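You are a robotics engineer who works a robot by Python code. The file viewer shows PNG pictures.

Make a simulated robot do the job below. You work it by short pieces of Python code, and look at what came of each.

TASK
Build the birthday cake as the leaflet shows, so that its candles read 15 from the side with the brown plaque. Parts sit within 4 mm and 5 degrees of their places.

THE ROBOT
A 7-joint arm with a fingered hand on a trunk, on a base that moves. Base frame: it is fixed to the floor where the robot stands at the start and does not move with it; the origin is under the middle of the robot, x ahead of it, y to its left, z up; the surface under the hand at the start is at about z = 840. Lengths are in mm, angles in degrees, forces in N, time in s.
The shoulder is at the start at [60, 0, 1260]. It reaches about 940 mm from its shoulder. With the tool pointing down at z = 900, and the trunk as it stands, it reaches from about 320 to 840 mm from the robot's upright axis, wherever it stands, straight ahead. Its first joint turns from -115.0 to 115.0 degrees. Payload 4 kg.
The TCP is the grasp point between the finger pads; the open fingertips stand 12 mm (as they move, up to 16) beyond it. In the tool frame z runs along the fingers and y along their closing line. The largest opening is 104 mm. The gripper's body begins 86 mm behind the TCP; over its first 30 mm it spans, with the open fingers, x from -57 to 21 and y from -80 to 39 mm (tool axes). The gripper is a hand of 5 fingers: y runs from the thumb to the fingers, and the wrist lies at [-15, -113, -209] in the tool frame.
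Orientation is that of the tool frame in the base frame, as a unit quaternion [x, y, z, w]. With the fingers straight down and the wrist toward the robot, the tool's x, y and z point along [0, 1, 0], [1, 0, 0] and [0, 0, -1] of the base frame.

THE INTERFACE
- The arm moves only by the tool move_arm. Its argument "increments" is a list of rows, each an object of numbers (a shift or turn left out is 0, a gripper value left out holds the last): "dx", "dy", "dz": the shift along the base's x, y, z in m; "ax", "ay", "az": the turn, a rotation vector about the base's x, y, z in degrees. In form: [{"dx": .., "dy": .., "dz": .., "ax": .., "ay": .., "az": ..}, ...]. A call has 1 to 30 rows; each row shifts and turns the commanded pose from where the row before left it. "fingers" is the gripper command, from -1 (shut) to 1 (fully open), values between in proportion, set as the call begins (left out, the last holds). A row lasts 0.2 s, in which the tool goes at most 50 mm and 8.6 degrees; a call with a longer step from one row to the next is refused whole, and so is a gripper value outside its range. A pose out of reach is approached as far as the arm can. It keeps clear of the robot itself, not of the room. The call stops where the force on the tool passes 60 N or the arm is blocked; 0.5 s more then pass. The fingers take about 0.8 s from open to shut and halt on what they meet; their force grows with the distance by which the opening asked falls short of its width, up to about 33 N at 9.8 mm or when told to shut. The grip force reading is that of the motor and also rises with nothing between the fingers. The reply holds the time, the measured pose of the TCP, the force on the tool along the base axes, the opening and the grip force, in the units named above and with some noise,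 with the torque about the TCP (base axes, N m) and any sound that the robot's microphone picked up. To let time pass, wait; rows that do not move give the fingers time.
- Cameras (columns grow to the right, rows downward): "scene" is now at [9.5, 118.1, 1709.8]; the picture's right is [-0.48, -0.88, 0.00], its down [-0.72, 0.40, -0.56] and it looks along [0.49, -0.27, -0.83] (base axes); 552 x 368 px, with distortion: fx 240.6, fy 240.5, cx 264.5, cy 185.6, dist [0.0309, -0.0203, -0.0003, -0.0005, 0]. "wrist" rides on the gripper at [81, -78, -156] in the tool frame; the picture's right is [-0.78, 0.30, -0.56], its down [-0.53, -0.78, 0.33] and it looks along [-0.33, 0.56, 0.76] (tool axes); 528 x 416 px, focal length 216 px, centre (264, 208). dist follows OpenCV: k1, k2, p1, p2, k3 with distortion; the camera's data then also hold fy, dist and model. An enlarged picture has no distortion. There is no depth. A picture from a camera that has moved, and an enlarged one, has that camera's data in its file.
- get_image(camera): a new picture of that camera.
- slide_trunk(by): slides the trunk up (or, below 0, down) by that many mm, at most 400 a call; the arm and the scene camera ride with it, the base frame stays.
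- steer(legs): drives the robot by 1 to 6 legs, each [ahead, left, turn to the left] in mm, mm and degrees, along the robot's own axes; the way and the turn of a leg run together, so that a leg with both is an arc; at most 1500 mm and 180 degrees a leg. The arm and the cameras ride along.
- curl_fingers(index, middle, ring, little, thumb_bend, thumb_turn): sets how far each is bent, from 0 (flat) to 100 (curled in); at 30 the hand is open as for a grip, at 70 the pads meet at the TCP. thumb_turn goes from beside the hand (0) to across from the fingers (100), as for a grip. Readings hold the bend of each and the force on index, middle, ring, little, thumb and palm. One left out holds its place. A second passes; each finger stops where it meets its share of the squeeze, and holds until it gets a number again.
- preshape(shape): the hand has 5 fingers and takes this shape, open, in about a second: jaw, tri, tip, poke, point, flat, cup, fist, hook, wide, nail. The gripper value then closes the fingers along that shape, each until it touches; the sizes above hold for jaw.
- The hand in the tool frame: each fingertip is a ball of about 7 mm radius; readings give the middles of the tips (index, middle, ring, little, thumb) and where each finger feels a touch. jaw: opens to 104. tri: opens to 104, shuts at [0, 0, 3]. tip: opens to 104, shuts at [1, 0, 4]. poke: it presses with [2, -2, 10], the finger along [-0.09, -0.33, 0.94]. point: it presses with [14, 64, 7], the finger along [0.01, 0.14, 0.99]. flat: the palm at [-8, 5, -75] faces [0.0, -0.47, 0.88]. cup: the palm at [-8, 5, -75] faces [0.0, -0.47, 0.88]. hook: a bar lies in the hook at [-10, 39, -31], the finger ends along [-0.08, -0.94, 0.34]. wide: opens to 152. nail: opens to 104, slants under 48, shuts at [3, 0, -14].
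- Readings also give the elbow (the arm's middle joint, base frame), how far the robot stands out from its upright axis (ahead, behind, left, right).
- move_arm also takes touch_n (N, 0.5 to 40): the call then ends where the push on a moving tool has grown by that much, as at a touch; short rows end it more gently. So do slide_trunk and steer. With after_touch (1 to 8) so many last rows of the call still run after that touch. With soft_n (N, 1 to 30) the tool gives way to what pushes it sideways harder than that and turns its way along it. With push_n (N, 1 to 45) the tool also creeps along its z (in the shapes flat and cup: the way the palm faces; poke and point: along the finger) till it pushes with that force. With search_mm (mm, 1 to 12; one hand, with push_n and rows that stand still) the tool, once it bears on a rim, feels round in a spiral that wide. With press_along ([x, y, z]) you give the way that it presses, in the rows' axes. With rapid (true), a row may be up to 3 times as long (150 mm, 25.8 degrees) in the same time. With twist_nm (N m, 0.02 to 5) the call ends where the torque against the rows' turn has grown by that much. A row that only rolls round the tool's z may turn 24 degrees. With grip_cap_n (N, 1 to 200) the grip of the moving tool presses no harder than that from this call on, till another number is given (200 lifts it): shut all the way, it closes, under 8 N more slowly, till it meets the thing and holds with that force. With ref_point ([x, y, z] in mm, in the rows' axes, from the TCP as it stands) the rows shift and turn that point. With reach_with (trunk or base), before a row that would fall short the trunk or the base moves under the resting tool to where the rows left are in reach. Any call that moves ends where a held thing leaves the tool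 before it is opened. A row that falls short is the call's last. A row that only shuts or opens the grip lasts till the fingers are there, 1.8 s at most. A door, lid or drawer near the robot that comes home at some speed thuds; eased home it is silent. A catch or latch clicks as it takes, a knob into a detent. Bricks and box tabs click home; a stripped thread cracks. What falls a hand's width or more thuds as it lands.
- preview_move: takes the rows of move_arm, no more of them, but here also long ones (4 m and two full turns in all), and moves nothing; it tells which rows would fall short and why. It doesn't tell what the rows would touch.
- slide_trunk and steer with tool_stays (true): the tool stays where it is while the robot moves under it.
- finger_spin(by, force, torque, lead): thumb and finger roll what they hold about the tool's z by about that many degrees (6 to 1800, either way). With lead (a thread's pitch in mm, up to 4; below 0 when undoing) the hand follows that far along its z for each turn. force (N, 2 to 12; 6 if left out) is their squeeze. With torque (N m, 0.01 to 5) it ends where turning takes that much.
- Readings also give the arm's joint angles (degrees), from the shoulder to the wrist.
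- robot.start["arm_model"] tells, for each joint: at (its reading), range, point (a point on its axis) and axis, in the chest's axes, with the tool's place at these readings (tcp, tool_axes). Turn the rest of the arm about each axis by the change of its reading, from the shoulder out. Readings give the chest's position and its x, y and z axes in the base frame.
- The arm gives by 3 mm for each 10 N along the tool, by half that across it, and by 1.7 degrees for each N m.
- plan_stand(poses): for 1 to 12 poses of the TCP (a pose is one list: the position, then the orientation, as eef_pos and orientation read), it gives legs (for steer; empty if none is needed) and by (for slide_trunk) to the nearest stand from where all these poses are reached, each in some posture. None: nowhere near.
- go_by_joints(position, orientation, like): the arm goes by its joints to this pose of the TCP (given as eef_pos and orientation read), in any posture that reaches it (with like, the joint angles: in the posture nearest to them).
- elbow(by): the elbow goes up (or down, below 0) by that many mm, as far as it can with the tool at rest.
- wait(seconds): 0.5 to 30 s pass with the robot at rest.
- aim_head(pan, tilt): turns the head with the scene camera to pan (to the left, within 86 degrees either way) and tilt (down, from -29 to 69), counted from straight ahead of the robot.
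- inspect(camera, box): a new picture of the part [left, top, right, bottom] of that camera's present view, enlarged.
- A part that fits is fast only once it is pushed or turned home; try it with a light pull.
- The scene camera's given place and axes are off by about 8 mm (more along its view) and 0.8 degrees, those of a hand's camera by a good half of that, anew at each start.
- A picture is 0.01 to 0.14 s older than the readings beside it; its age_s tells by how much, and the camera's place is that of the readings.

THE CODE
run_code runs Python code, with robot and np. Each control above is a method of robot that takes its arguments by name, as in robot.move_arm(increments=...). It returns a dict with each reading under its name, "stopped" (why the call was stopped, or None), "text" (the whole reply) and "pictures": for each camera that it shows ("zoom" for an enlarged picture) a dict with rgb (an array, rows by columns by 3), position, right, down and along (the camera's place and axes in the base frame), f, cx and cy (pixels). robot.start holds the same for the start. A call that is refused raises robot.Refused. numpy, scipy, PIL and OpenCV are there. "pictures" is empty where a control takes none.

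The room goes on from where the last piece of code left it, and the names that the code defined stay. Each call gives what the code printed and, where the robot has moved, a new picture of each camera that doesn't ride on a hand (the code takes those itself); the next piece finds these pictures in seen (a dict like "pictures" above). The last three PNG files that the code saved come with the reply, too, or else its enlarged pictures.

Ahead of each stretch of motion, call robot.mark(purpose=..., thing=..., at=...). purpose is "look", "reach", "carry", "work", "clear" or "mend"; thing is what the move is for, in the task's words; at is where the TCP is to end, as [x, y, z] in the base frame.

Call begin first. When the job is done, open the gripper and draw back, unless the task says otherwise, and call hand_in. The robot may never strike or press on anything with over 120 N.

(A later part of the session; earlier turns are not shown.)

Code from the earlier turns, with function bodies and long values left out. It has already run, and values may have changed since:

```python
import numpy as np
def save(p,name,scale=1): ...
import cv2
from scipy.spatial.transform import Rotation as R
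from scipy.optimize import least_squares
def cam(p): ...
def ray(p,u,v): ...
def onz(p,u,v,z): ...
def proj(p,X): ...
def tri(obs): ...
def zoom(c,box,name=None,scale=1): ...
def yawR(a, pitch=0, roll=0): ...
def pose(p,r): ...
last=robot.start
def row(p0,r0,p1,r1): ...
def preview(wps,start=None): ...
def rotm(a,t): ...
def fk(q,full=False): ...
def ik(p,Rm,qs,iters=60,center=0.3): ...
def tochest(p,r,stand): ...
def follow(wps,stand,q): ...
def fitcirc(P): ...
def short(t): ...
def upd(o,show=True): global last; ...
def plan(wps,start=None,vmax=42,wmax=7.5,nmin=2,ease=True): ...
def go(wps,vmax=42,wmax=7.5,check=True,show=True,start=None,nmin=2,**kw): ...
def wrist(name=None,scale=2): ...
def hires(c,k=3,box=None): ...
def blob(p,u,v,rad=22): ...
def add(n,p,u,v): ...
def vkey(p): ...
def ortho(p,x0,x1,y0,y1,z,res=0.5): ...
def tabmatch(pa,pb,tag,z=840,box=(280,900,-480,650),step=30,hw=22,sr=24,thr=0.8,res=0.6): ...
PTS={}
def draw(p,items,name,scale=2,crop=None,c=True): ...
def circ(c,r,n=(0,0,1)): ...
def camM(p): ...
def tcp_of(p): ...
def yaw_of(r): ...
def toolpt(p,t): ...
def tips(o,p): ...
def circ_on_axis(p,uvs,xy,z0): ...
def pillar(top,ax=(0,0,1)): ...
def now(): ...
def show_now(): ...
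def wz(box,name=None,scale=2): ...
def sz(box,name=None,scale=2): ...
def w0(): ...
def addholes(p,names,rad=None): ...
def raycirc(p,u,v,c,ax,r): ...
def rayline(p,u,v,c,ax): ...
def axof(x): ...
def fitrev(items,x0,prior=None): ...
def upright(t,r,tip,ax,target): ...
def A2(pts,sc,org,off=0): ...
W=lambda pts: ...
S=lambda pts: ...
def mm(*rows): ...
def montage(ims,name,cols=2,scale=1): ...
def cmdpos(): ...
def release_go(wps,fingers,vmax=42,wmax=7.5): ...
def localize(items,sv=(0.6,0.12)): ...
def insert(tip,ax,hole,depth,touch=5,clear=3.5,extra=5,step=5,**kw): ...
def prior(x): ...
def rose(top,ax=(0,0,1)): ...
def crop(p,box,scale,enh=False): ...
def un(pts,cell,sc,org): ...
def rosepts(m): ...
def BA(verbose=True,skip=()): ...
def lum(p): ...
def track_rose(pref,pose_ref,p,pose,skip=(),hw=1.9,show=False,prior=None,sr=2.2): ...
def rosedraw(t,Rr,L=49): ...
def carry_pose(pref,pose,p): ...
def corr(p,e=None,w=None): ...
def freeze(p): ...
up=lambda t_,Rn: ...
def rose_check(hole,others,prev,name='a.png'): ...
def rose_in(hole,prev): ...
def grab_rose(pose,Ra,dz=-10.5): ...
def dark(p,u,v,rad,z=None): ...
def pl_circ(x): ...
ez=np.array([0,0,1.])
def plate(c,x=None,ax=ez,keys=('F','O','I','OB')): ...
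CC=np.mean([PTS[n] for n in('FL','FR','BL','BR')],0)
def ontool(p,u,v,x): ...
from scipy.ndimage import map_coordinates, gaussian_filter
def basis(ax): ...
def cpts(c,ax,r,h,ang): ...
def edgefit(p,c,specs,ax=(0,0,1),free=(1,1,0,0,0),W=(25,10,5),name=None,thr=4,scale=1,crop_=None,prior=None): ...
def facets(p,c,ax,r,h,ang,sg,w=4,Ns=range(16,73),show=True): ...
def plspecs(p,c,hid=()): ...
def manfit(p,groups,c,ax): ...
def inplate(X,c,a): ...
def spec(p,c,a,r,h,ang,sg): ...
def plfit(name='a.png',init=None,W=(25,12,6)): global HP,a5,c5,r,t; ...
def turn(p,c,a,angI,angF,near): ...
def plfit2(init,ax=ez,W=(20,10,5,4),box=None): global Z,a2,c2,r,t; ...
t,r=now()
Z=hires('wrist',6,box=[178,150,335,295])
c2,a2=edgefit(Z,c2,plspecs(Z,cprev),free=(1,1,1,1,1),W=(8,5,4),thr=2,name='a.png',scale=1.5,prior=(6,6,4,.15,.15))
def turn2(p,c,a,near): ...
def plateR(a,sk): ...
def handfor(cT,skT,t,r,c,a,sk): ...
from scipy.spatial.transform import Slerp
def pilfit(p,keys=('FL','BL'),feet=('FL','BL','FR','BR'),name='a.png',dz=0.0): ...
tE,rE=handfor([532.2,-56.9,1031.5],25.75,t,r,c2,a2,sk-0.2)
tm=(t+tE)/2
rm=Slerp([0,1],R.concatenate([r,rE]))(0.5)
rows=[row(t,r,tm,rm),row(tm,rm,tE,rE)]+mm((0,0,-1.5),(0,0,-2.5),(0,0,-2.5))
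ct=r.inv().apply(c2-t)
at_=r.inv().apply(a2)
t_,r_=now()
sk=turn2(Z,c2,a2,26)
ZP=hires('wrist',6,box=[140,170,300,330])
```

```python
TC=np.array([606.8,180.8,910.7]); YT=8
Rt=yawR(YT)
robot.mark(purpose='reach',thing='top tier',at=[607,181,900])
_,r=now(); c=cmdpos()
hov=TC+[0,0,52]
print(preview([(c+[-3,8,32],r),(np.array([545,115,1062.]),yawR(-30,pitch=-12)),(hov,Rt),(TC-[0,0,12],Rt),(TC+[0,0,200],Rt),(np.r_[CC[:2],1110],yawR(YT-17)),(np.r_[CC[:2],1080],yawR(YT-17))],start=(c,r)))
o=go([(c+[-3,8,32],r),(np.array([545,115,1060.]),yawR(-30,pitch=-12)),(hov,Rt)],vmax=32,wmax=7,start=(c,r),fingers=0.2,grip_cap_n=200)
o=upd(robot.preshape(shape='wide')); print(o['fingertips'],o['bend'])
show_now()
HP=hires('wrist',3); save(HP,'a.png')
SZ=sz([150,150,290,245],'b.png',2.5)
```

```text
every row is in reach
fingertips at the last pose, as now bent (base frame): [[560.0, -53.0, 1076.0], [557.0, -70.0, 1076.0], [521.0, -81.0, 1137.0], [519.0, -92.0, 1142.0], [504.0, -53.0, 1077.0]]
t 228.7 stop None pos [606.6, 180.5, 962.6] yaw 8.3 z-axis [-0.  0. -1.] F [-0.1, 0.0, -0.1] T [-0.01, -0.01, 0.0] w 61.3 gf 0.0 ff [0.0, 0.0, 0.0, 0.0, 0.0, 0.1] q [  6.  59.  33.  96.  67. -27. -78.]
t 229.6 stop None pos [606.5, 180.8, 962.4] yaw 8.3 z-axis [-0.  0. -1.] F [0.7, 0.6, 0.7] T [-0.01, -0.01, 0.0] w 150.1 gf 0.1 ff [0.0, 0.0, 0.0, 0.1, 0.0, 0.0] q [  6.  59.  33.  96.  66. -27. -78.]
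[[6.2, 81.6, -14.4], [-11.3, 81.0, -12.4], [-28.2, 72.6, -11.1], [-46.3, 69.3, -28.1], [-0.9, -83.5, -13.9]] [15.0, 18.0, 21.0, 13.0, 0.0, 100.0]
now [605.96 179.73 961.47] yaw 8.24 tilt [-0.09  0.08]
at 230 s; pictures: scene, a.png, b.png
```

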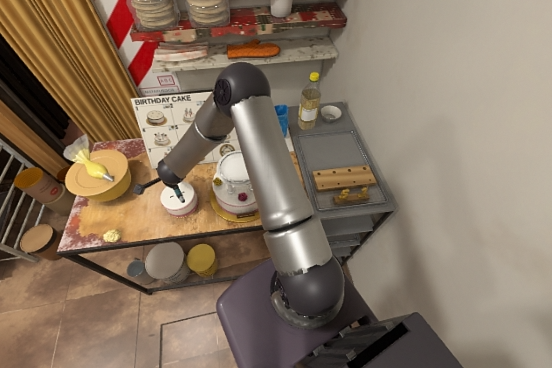

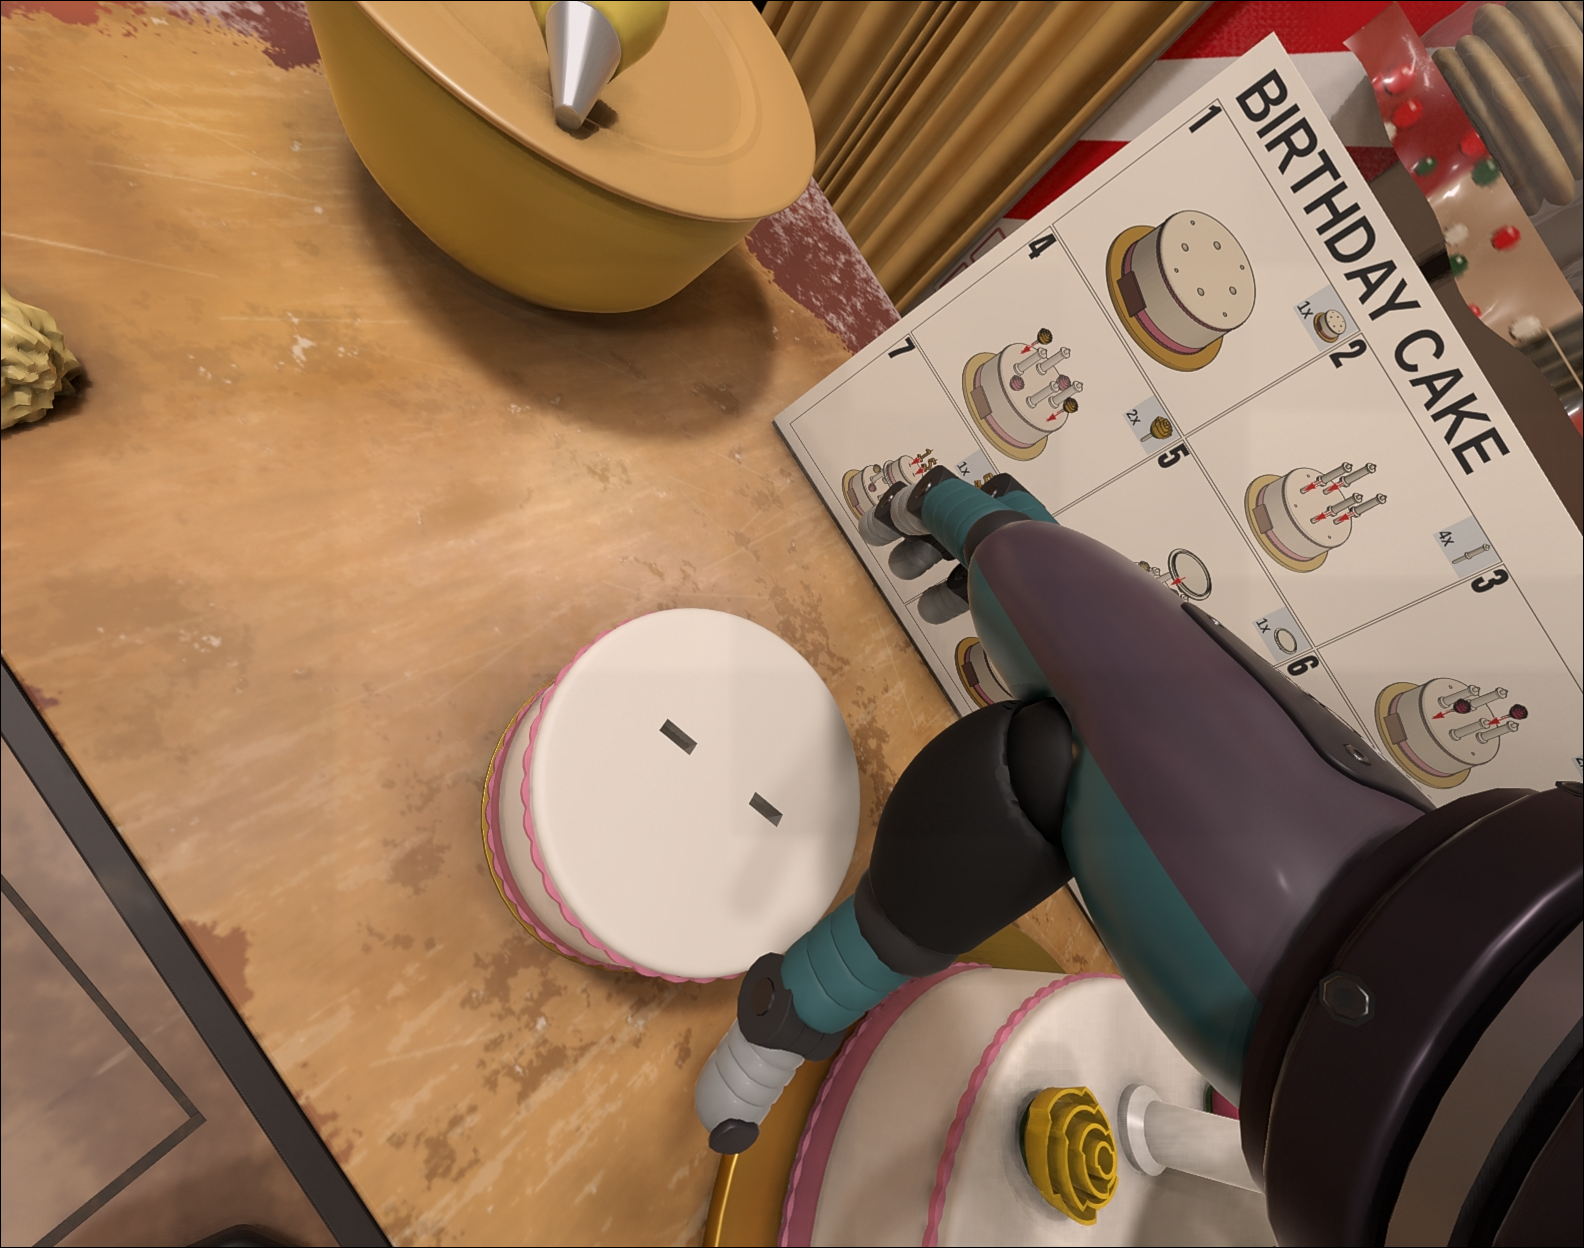

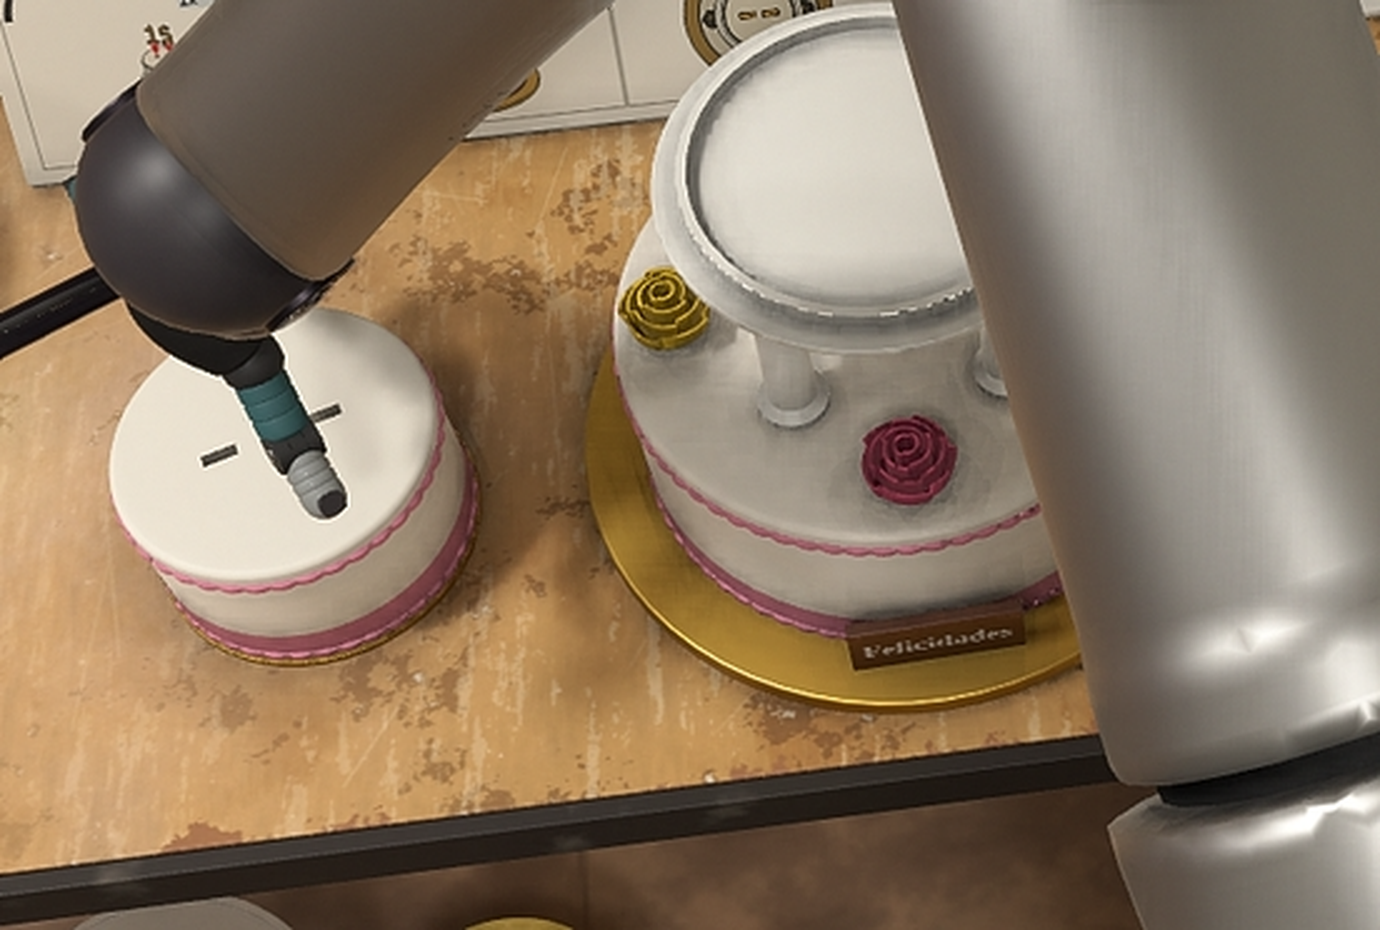

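```python
ZT=hires('wrist',6,box=[150,190,300,340]); save(ZT,'b.png',1.6)
def slotcentres(p,guess,z):
    q=corr(p); out=[]
    for X in guess:
        uv=proj(q,X)[0]; rr=10*q['f']/((X-q['position'])@q['along'])
        g=p['rgb'].astype(float).mean(2); x0,y0=int(uv[0]-rr*1.4),int(uv[1]-rr*1.4); w=int(rr*2.8)
        sub=g[y0:y0+w,x0:x0+w]; th=np.percentile(sub,60)*0.72
        n,lab,st,ce=cv2.connectedComponentsWithStats((sub<th).astype(np.uint8))
        k=1+np.argmin([np.linalg.norm(ce[i]-w/2)+1000*(st[i,4]<60) for i in range(1,n)])
        ys,xs=np.nonzero(lab==k); P=np.array([onz(q,x+x0+.5,y+y0+.5,z) for x,y in zip(xs[::3],ys[::3])])
        (cx,cy),(a,b),an=cv2.minAreaRect((P[:,:2]*100).astype(np.float32)); out.append(np.array([cx/100,cy/100,z])); print('slot',out[-1].round(2),'size %.1f x %.1f'%(a/100,b/100),'ang %.1f'%an)
    return out
SL=slotcentres(ZT,[PTS['sL'],PTS['sR']],910.7)
d=SL[0]-SL[1]; print('mid',(SL[0]+SL[1])/2,'dist',np.linalg.norm(d),'forward',np.degrees(np.arctan2(d[1],d[0]))-90)
cm=(SL[0]+SL[1])/2
draw(ZT,[(circ(cm-[0,0,3],61),),(circ(cm-[0,0,3],64),(0,200,255)),(circ(cm-[0,0,69.8],66),(0,0,255)),(circ(cm-[0,0,69.8],64),(0,200,255))],'a.png',scale=1.6);
```

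```text
slot [608.37 201.15 910.7 ] size 13.9 x 5.3 ang 87.9
slot [606.78 159.08 910.7 ] size 13.9 x 5.3 ang 87.8
mid [607.57 180.12 910.7 ] dist 42.101064086464625 forward -2.161330067264089
at 230 s; pictures: b.png, a.png
```

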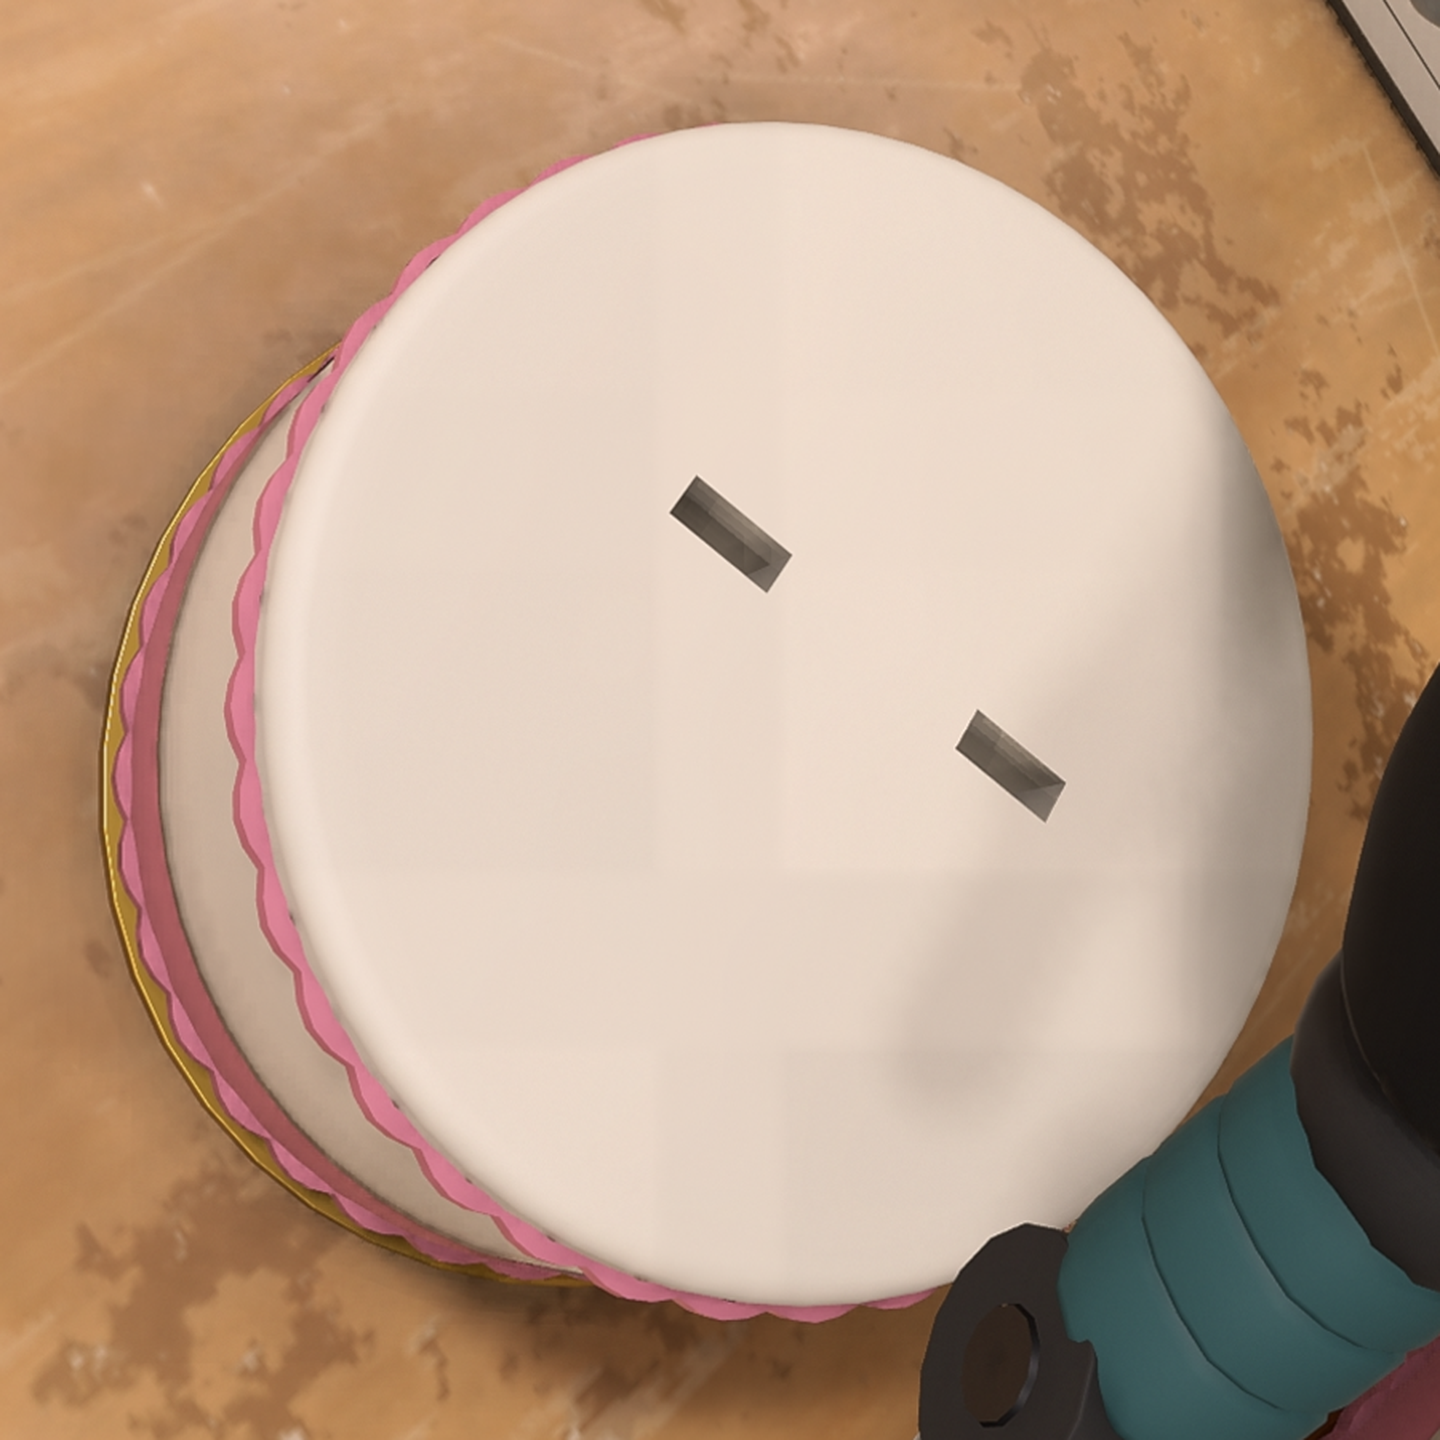

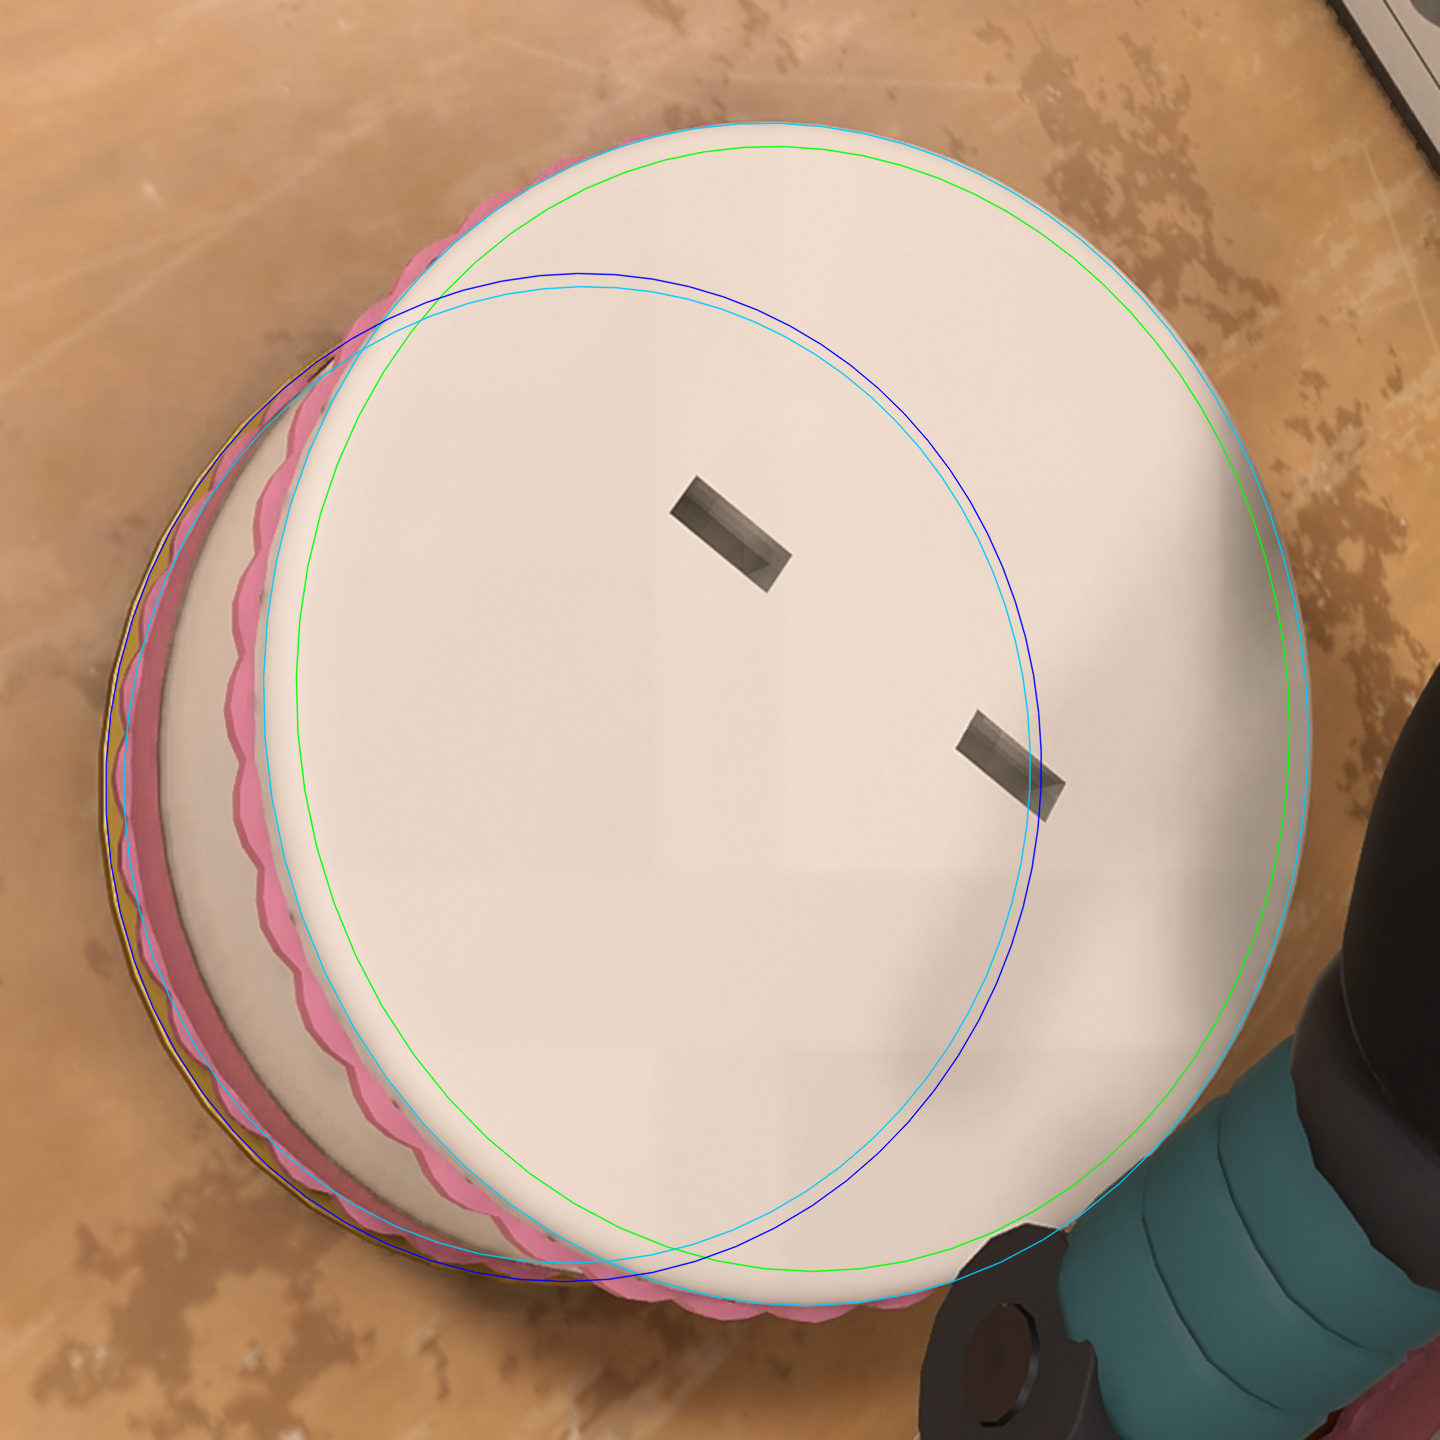

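```python
t,r=now(); c=cmdpos(); print(t,c)
cm=np.array([607.3,180.4,910.7])
TGt=cm-Rt.apply([-2.5,5.3,-16]); print(TGt)
robot.mark(purpose='reach',thing='top tier',at=[float(x) for x in TGt])
st=(t+c)/2
rows=plan([(TGt+[0,0,19],Rt)],start=(st,r),vmax=14)[:-1]
last_p=st+np.array([[x['dx'],x['dy'],x['dz']] for x in rows]).sum(0)*1000
o=upd(robot.move_arm(increments=plan([(TGt+[0,0,17],Rt)],start=(st,r),vmax=14)))
t,r=now(); ZT=hires('wrist',6,box=[160,160,330,350])
SL=slotcentres(ZT,[PTS['sL'],PTS['sR']],910.7); cm=(SL[0]+SL[1])/2
print('tier in tool',r.inv().apply(cm-t), 'dist',np.linalg.norm(SL[0]-SL[1]))
draw(ZT,[(circ(cm-[0,0,3],64),)]+tips(last,ZT),'a.png',scale=1.3);
```

```text
[605.96 179.73 961.47] [607.12 181.22 962.11]
[601.7  182.14 894.7 ]
t 231.3 stop None pos [601.6, 182.5, 912.4] yaw 7.9 z-axis [-0.01  0.   -1.  ] F [-0.8, -1.1, 0.3] T [-0.01, 0.04, -0.01] w 151.9 gf 0.0 ff [0.0, 0.0, 0.0, 0.0, 0.0, 0.1] q [  5.  66.  33.  94.  56. -30. -70.]
slot [607.73 201.77 910.7 ] size 13.9 x 5.3 ang 87.9
slot [610.91 155.87 910.7 ] size 31.1 x 25.5 ang 23.1
tier in tool [-3.93  7.56  1.13] dist 46.005221524970295
at 231 s; pictures: scene, a.png
```

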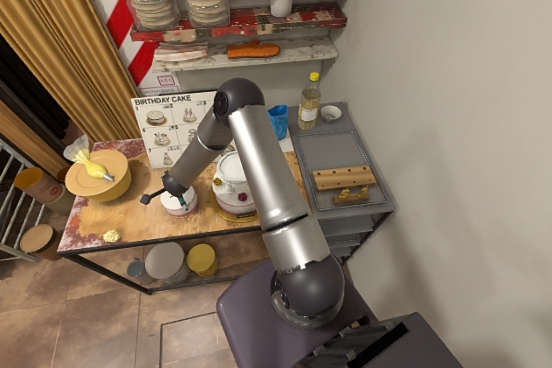

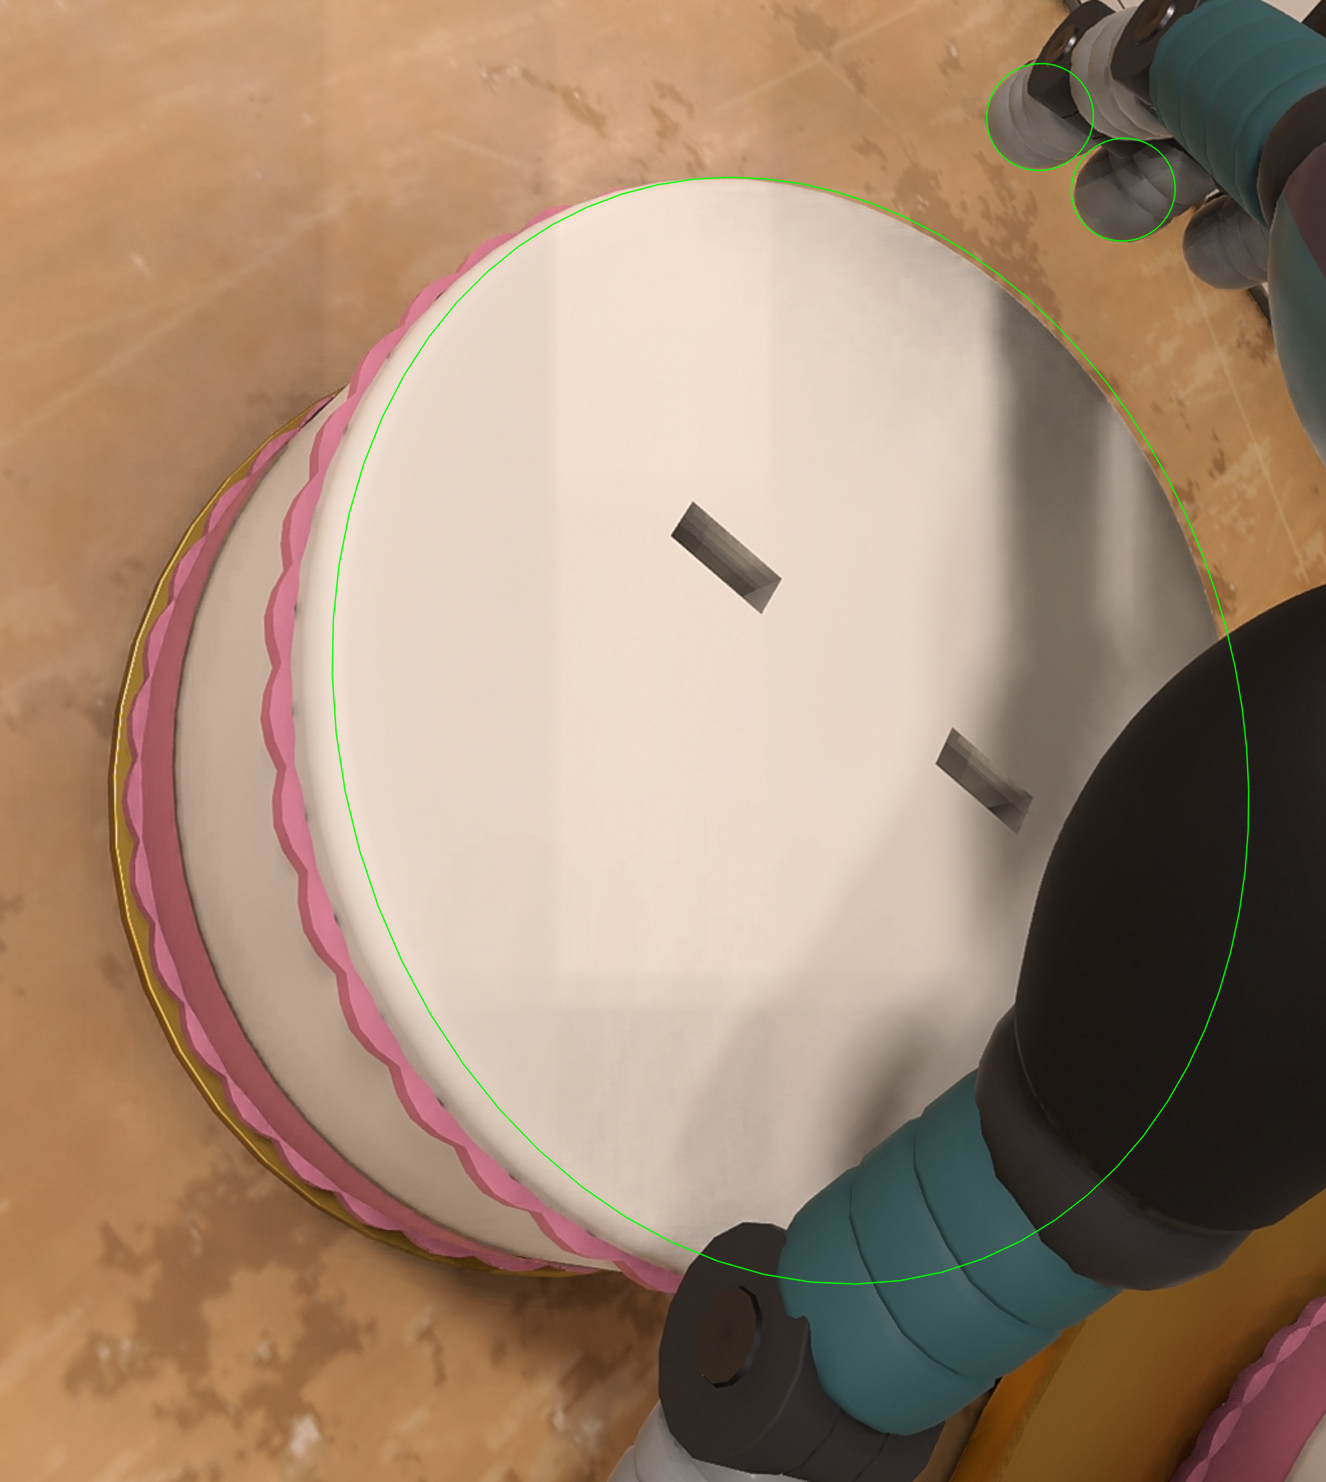

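```python
fw=np.radians(-2.16); cm=SL[0]-21.05*np.array([-np.sin(fw),np.cos(fw),0])
ctl=r.inv().apply(cm-t); print(cm,ctl,last['fingertips'])
for i in range(5):
    f_=np.array(last['fingertips'][i]); print(i,'gap %.1f'%(np.linalg.norm((f_-ctl)[:2])-71))
```

```text
[606.93 180.73 910.7 ] [-1.71  5.46  1.14] [[6.2, 81.6, -14.4], [-10.7, 82.7, -12.5], [-27.4, 83.9, -16.6], [-46.0, 77.9, -38.1], [-0.2, -83.6, -14.7]]
0 gap 5.6
1 gap 6.8
2 gap 11.5
3 gap 13.9
4 gap 18.1
at 231 s; pictures: none, as the robot has not moved
```

```python
TGt=cm-Rt.apply([-4.3,8.3,-17.5]); d=TGt-t; print(d)
dxy=np.r_[d[:2],0]
rows=mm(tuple(dxy*0.35+[0,0,-3]),tuple(dxy*0.45+[0,0,-4.5]),tuple(dxy*0.2+[0,0,-4.5]),(0,0,-3.5),(0,0,d[2]+15.5+1.0),(0,0,-1))
o=upd(robot.move_arm(increments=rows,touch_n=3))
print(o['fingertips']); show_now()
o=upd(robot.move_arm(increments=[dict()],fingers=0.35,grip_cap_n=20))
print(o['fingertips'],o['mean force'],o['bend'])
t,r=now(); show_now(); ZT=hires('wrist',5,box=[160,140,340,380])
SL=slotcentres(ZT,[PTS['sL']],910.7); cm2=SL[0]-21.05*np.array([-np.sin(fw),np.cos(fw),0])
print('tier in tool',r.inv().apply(cm2-t))
draw(ZT,[(circ(cm2-[0,0,3],64),)]+tips(last,ZT),'a.png',scale=1.3);
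```

```text
[ -3.18   2.15 -18.67]
t 233.0 stop None pos [599.7, 185.2, 892.9] yaw 7.9 z-axis [-0.01  0.   -1.  ] F [0.1, -0.2, -0.8] T [0.03, 0.0, -0.04] w 151.9 gf 0.0 ff [0.0, 0.0, 0.0, 0.0, 0.0, 0.1] q [  6.  69.  34.  94.  53. -31. -68.]
[[6.2, 81.6, -14.4], [-10.7, 82.7, -12.5], [-27.4, 83.9, -16.6], [-46.0, 77.9, -38.1], [-0.2, -83.6, -14.7]]
now [598.47 184.85 893.76] yaw 7.78 tilt [-0.28  0.09]
t 234.6 stop None pos [602.4, 185.0, 896.5] yaw 7.9 z-axis [ 0.02  0.   -1.  ] F [5.3, -0.1, 3.1] T [0.12, -0.49, 0.05] w 126.0 gf 20.1 ff [11.6, 5.8, 2.6, 0.1, 14.8, 0.0] q [  6.  69.  34.  94.  51. -32. -67.]
    touch [[6.1, 65.4, -15.9], [-11.4, 65.1, -2.9], [-25.2, 61.2, -7.9], None, [0.2, -61.3, -16.5]]
[[5.8, 71.7, -5.6], [-11.0, 70.0, -3.3], [-28.0, 67.1, -3.8], [-44.4, 60.6, -22.9], [1.0, -67.3, -2.9]] [2.96, 0.55, 2.69] [23.0, 24.0, 25.0, 26.0, 0.0, 99.0]
now [600.82 184.85 895.31] yaw 7.94 tilt [0.88 0.22]
slot [604.07 202.27 910.7 ] size 13.9 x 5.3 ang 87.3
tier in tool [ -3.89   2.18 -15.37]
at 235 s; pictures: scene, a.png
```

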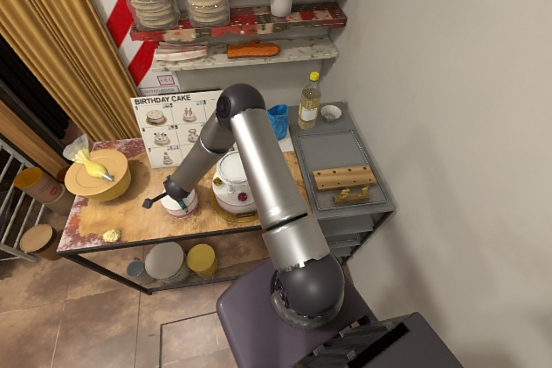

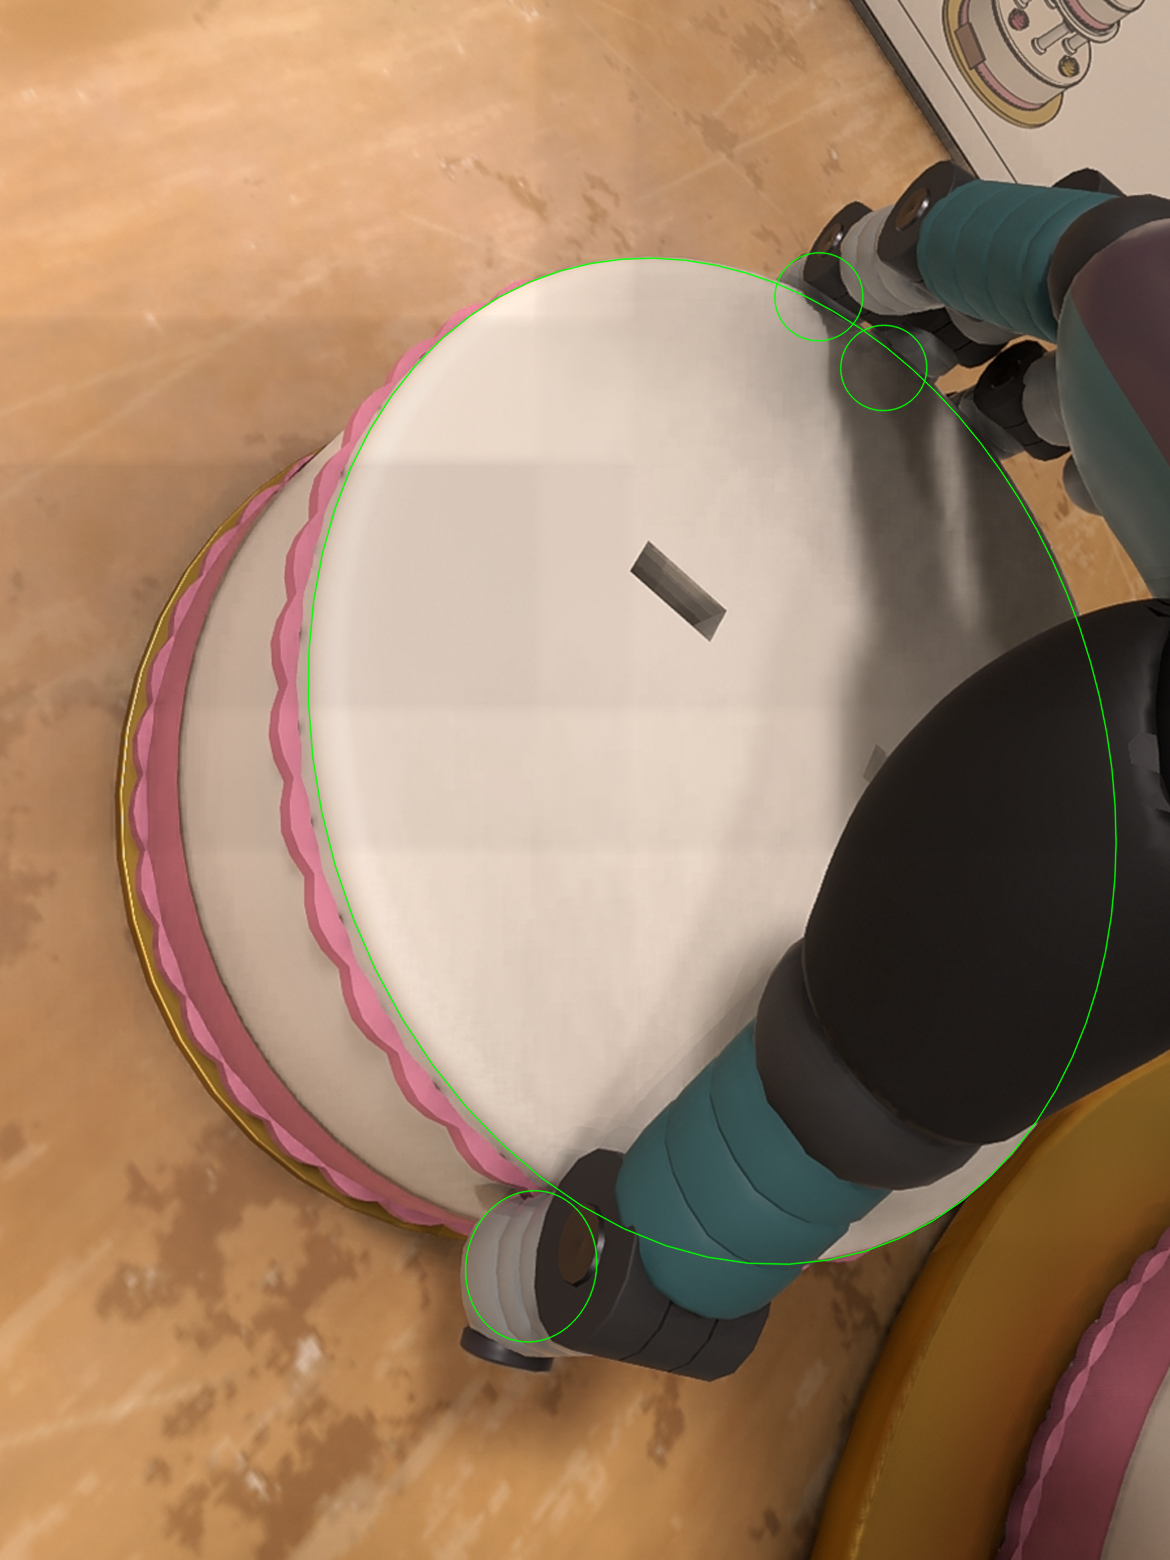

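```python
robot.mark(purpose='carry',thing='top tier',at=[532,-57,1076])
o=upd(robot.move_arm(increments=mm((0,0,2),(0,0,4),(0,0,5),(0,0,4),(0,0,2),(0,0,0),(0,0,0))))
print(o['fingertips'],o.get('mean force'))
def tierfit(init,ax,name='a.png',box=[160,140,340,380],W=(20,10,5,4)):
    global ZT,t,r
    t,r=now(); ZT=hires('wrist',5,box=box); q=corr(ZT); az=np.degrees(np.arctan2(*(q['position']-init)[1::-1])); A=lambda a,b:np.arange(a,b,2.)+az
    sp=[(TR[0],TR[1],A(-175,-95),1),(TR[2],TR[3],A(-55,35),0)]
    c_,a_=edgefit(ZT,init,sp,ax=ax,free=(1,1,1,1,1),W=W,name=name,scale=1.3,thr=2,prior=(5,5,5,.05,.05))
    print('tier in tool',r.inv().apply(c_-t),'axis in tool',np.degrees(r.inv().apply(a_)[:2])); return c_,a_
t,r=now(); ZT1=ZT; ZT=hires('wrist',5,box=[160,140,340,380])
montage([ZT1['rgb'],ZT['rgb']],'a.png',cols=2)
```

```text
t 236.1 stop None pos [599.7, 186.2, 910.5] yaw 7.8 z-axis [-0.  0. -1.] F [0.0, -0.3, -5.6] T [0.02, 0.03, -0.01] w 124.3 gf 20.0 ff [10.6, 5.6, 1.1, 0.0, 16.6, 0.0] q [  5.  66.  34.  95.  56. -31. -70.]
    touch [[6.1, 63.3, -11.7], [-10.9, 63.5, -1.3], [-26.1, 60.6, -6.1], None, [-0.2, -63.1, -17.4]]
[[7.3, 68.8, -4.7], [-11.3, 68.2, -1.7], [-27.4, 66.3, -3.7], [-43.2, 61.9, -23.2], [0.1, -69.8, -3.3]] [-0.32, -0.27, -5.66]
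at 236 s; pictures: scene, a.png
```

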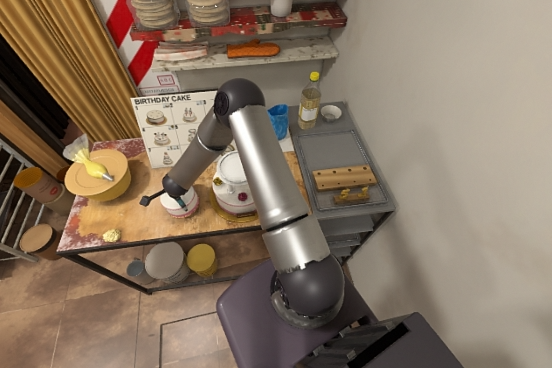

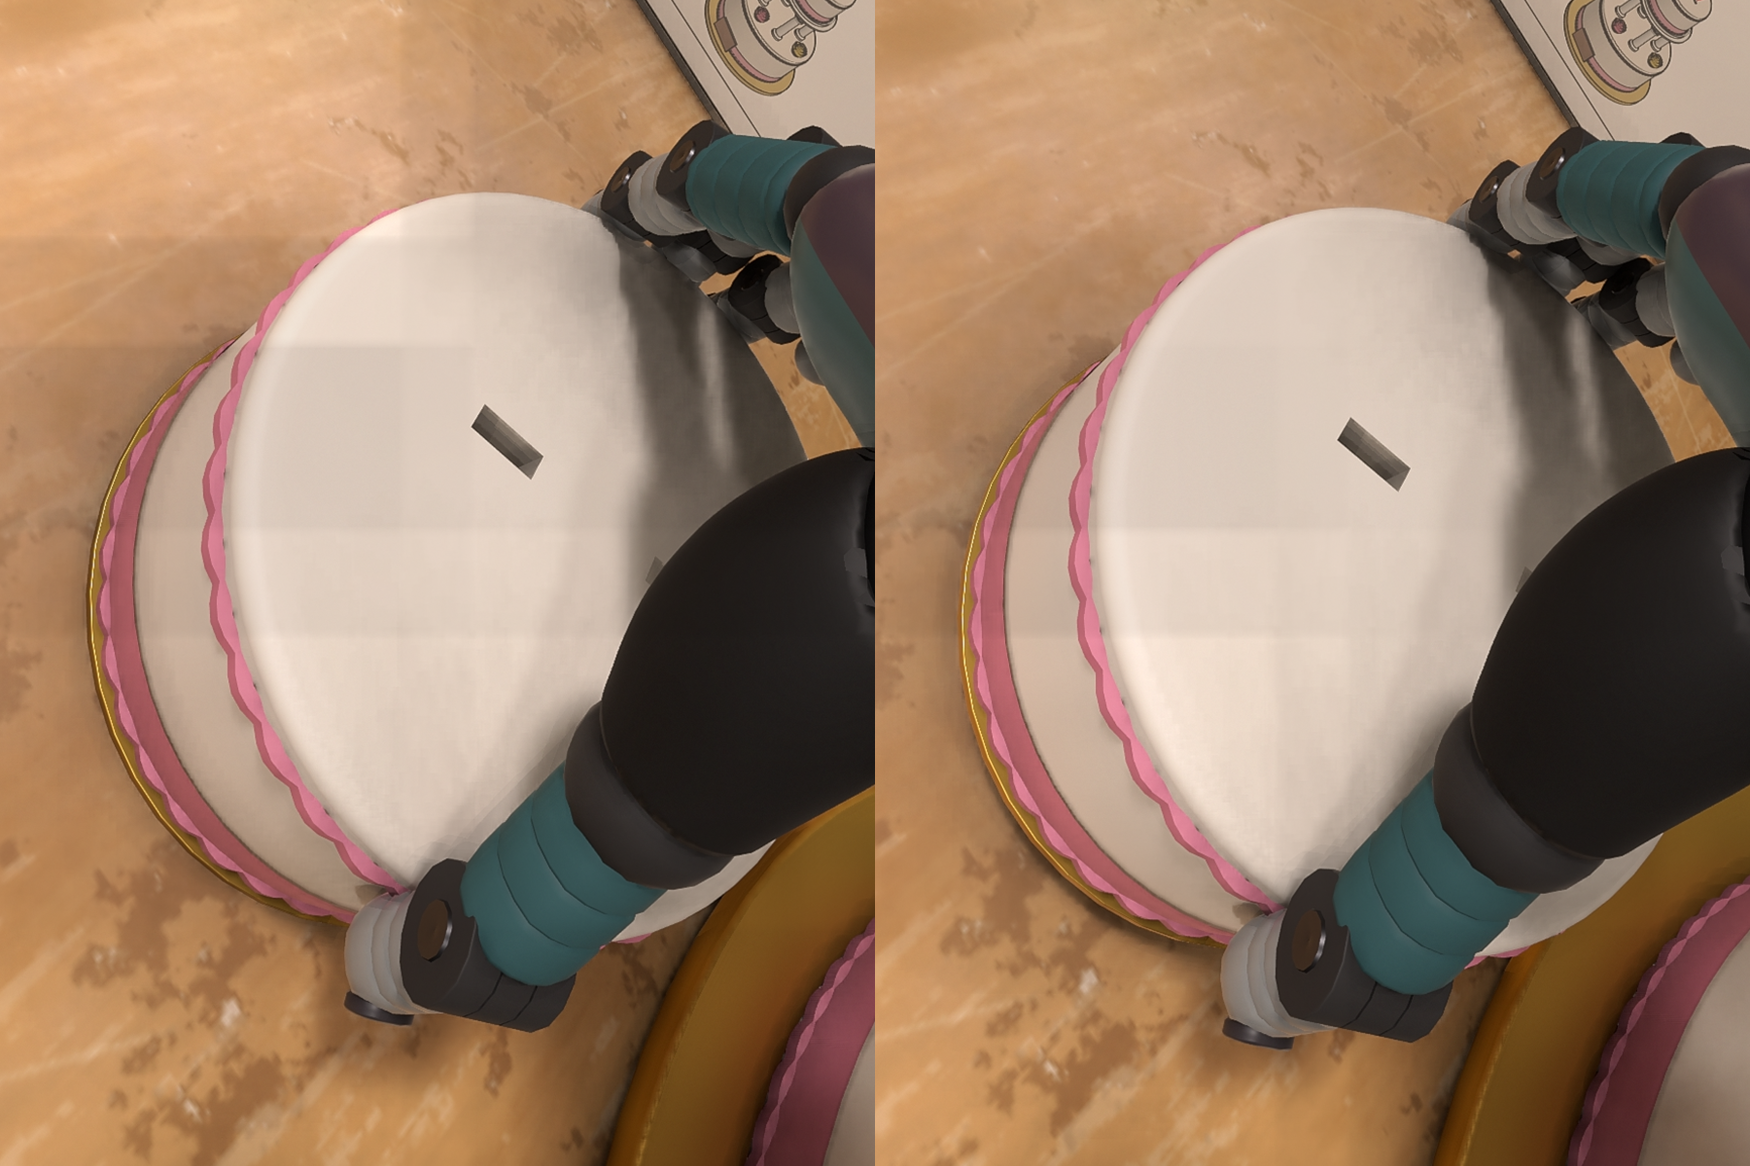

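```python
def slotcorners(p,uv,rad):
    g=gaussian_filter(p['rgb'].astype(float).mean(2),0.6); x0,y0=int(uv[0]-rad),int(uv[1]-rad); w=int(2*rad)
    sub=cv2.resize(g[y0:y0+w,x0:x0+w],None,fx=4,fy=4,interpolation=cv2.INTER_CUBIC); bg=np.median(sub); 
    n,lab,st,ce=cv2.connectedComponentsWithStats((sub<bg*0.83).astype(np.uint8))
    k=1+np.argmin([np.linalg.norm(ce[i]-w*2)+1e4*(st[i,4]<800) for i in range(1,n)])
    cn=max(cv2.findContours((lab==k).astype(np.uint8),cv2.RETR_EXTERNAL,cv2.CHAIN_APPROX_NONE)[0],key=len)[:,0,:]
    return (cn+0.5)/4+[x0,y0]
def slotpose(p,c,a,guess):
    """left slot: centre and direction, in the tier's top plane"""
    q=corr(p); uv=proj(q,guess)[0]; rr=11*q['f']/((guess-q['position'])@q['along'])
    cn=slotcorners(p,uv,rr); A,B,N=basis(a); P=[]
    for u_,v_ in cn:
        o_,d_=ray(q,u_,v_); X=o_+d_*((c-o_)@N)/(d_@N); P.append([(X-c)@A,(X-c)@B])
    P=np.array(P)
    def f(x):
        th=x[2]; D=P-x[:2]; l=D@[np.cos(th),np.sin(th)]; w=D@[-np.sin(th),np.cos(th)]
        return np.maximum(abs(l)-x[3],abs(w)-x[4])
    m=P.mean(0); ev=np.linalg.eigh(np.cov(P.T))[1][:,1]; ev*=np.sign(ev[1])
    s=least_squares(f,[m[0],m[1],np.arctan2(ev[1],ev[0]),7,2.6],loss='soft_l1',f_scale=0.1); x=s.x
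    print('slot at r %.2f az %.2f, edge dir %.2f, size %.1f x %.1f'%(np.hypot(*x[:2]),np.degrees(np.arctan2(x[1],x[0]))-90,np.degrees(x[2])-90,2*x[3],2*x[4]))
    return c+A*x[0]+B*x[1],np.degrees(x[2])-90
q=corr(ZT1); az=np.degrees(np.arctan2(*(q['position']-cm2)[1::-1])); print(az)
draw(ZT1,[(cpts(cm2,ez,63.8,-2.5,np.arange(-175,-80,2.)+az),),(cpts(cm2,ez,66.7,-71,np.arange(-55,50,2.)+az),(0,0,255)),(cpts(cm2,ez,64.3,-54,np.arange(-55,50,2.)+az),(0,255,255))],'a.png',scale=1.3)
slotpose(ZT1,cm2,ez,PTS['sL']+[-3,0,0])
```

```text
140.63280619499645
slot at r 21.06 az -2.20, edge dir -2.31, size 14.0 x 5.4
at 236 s; pictures: a.png
```

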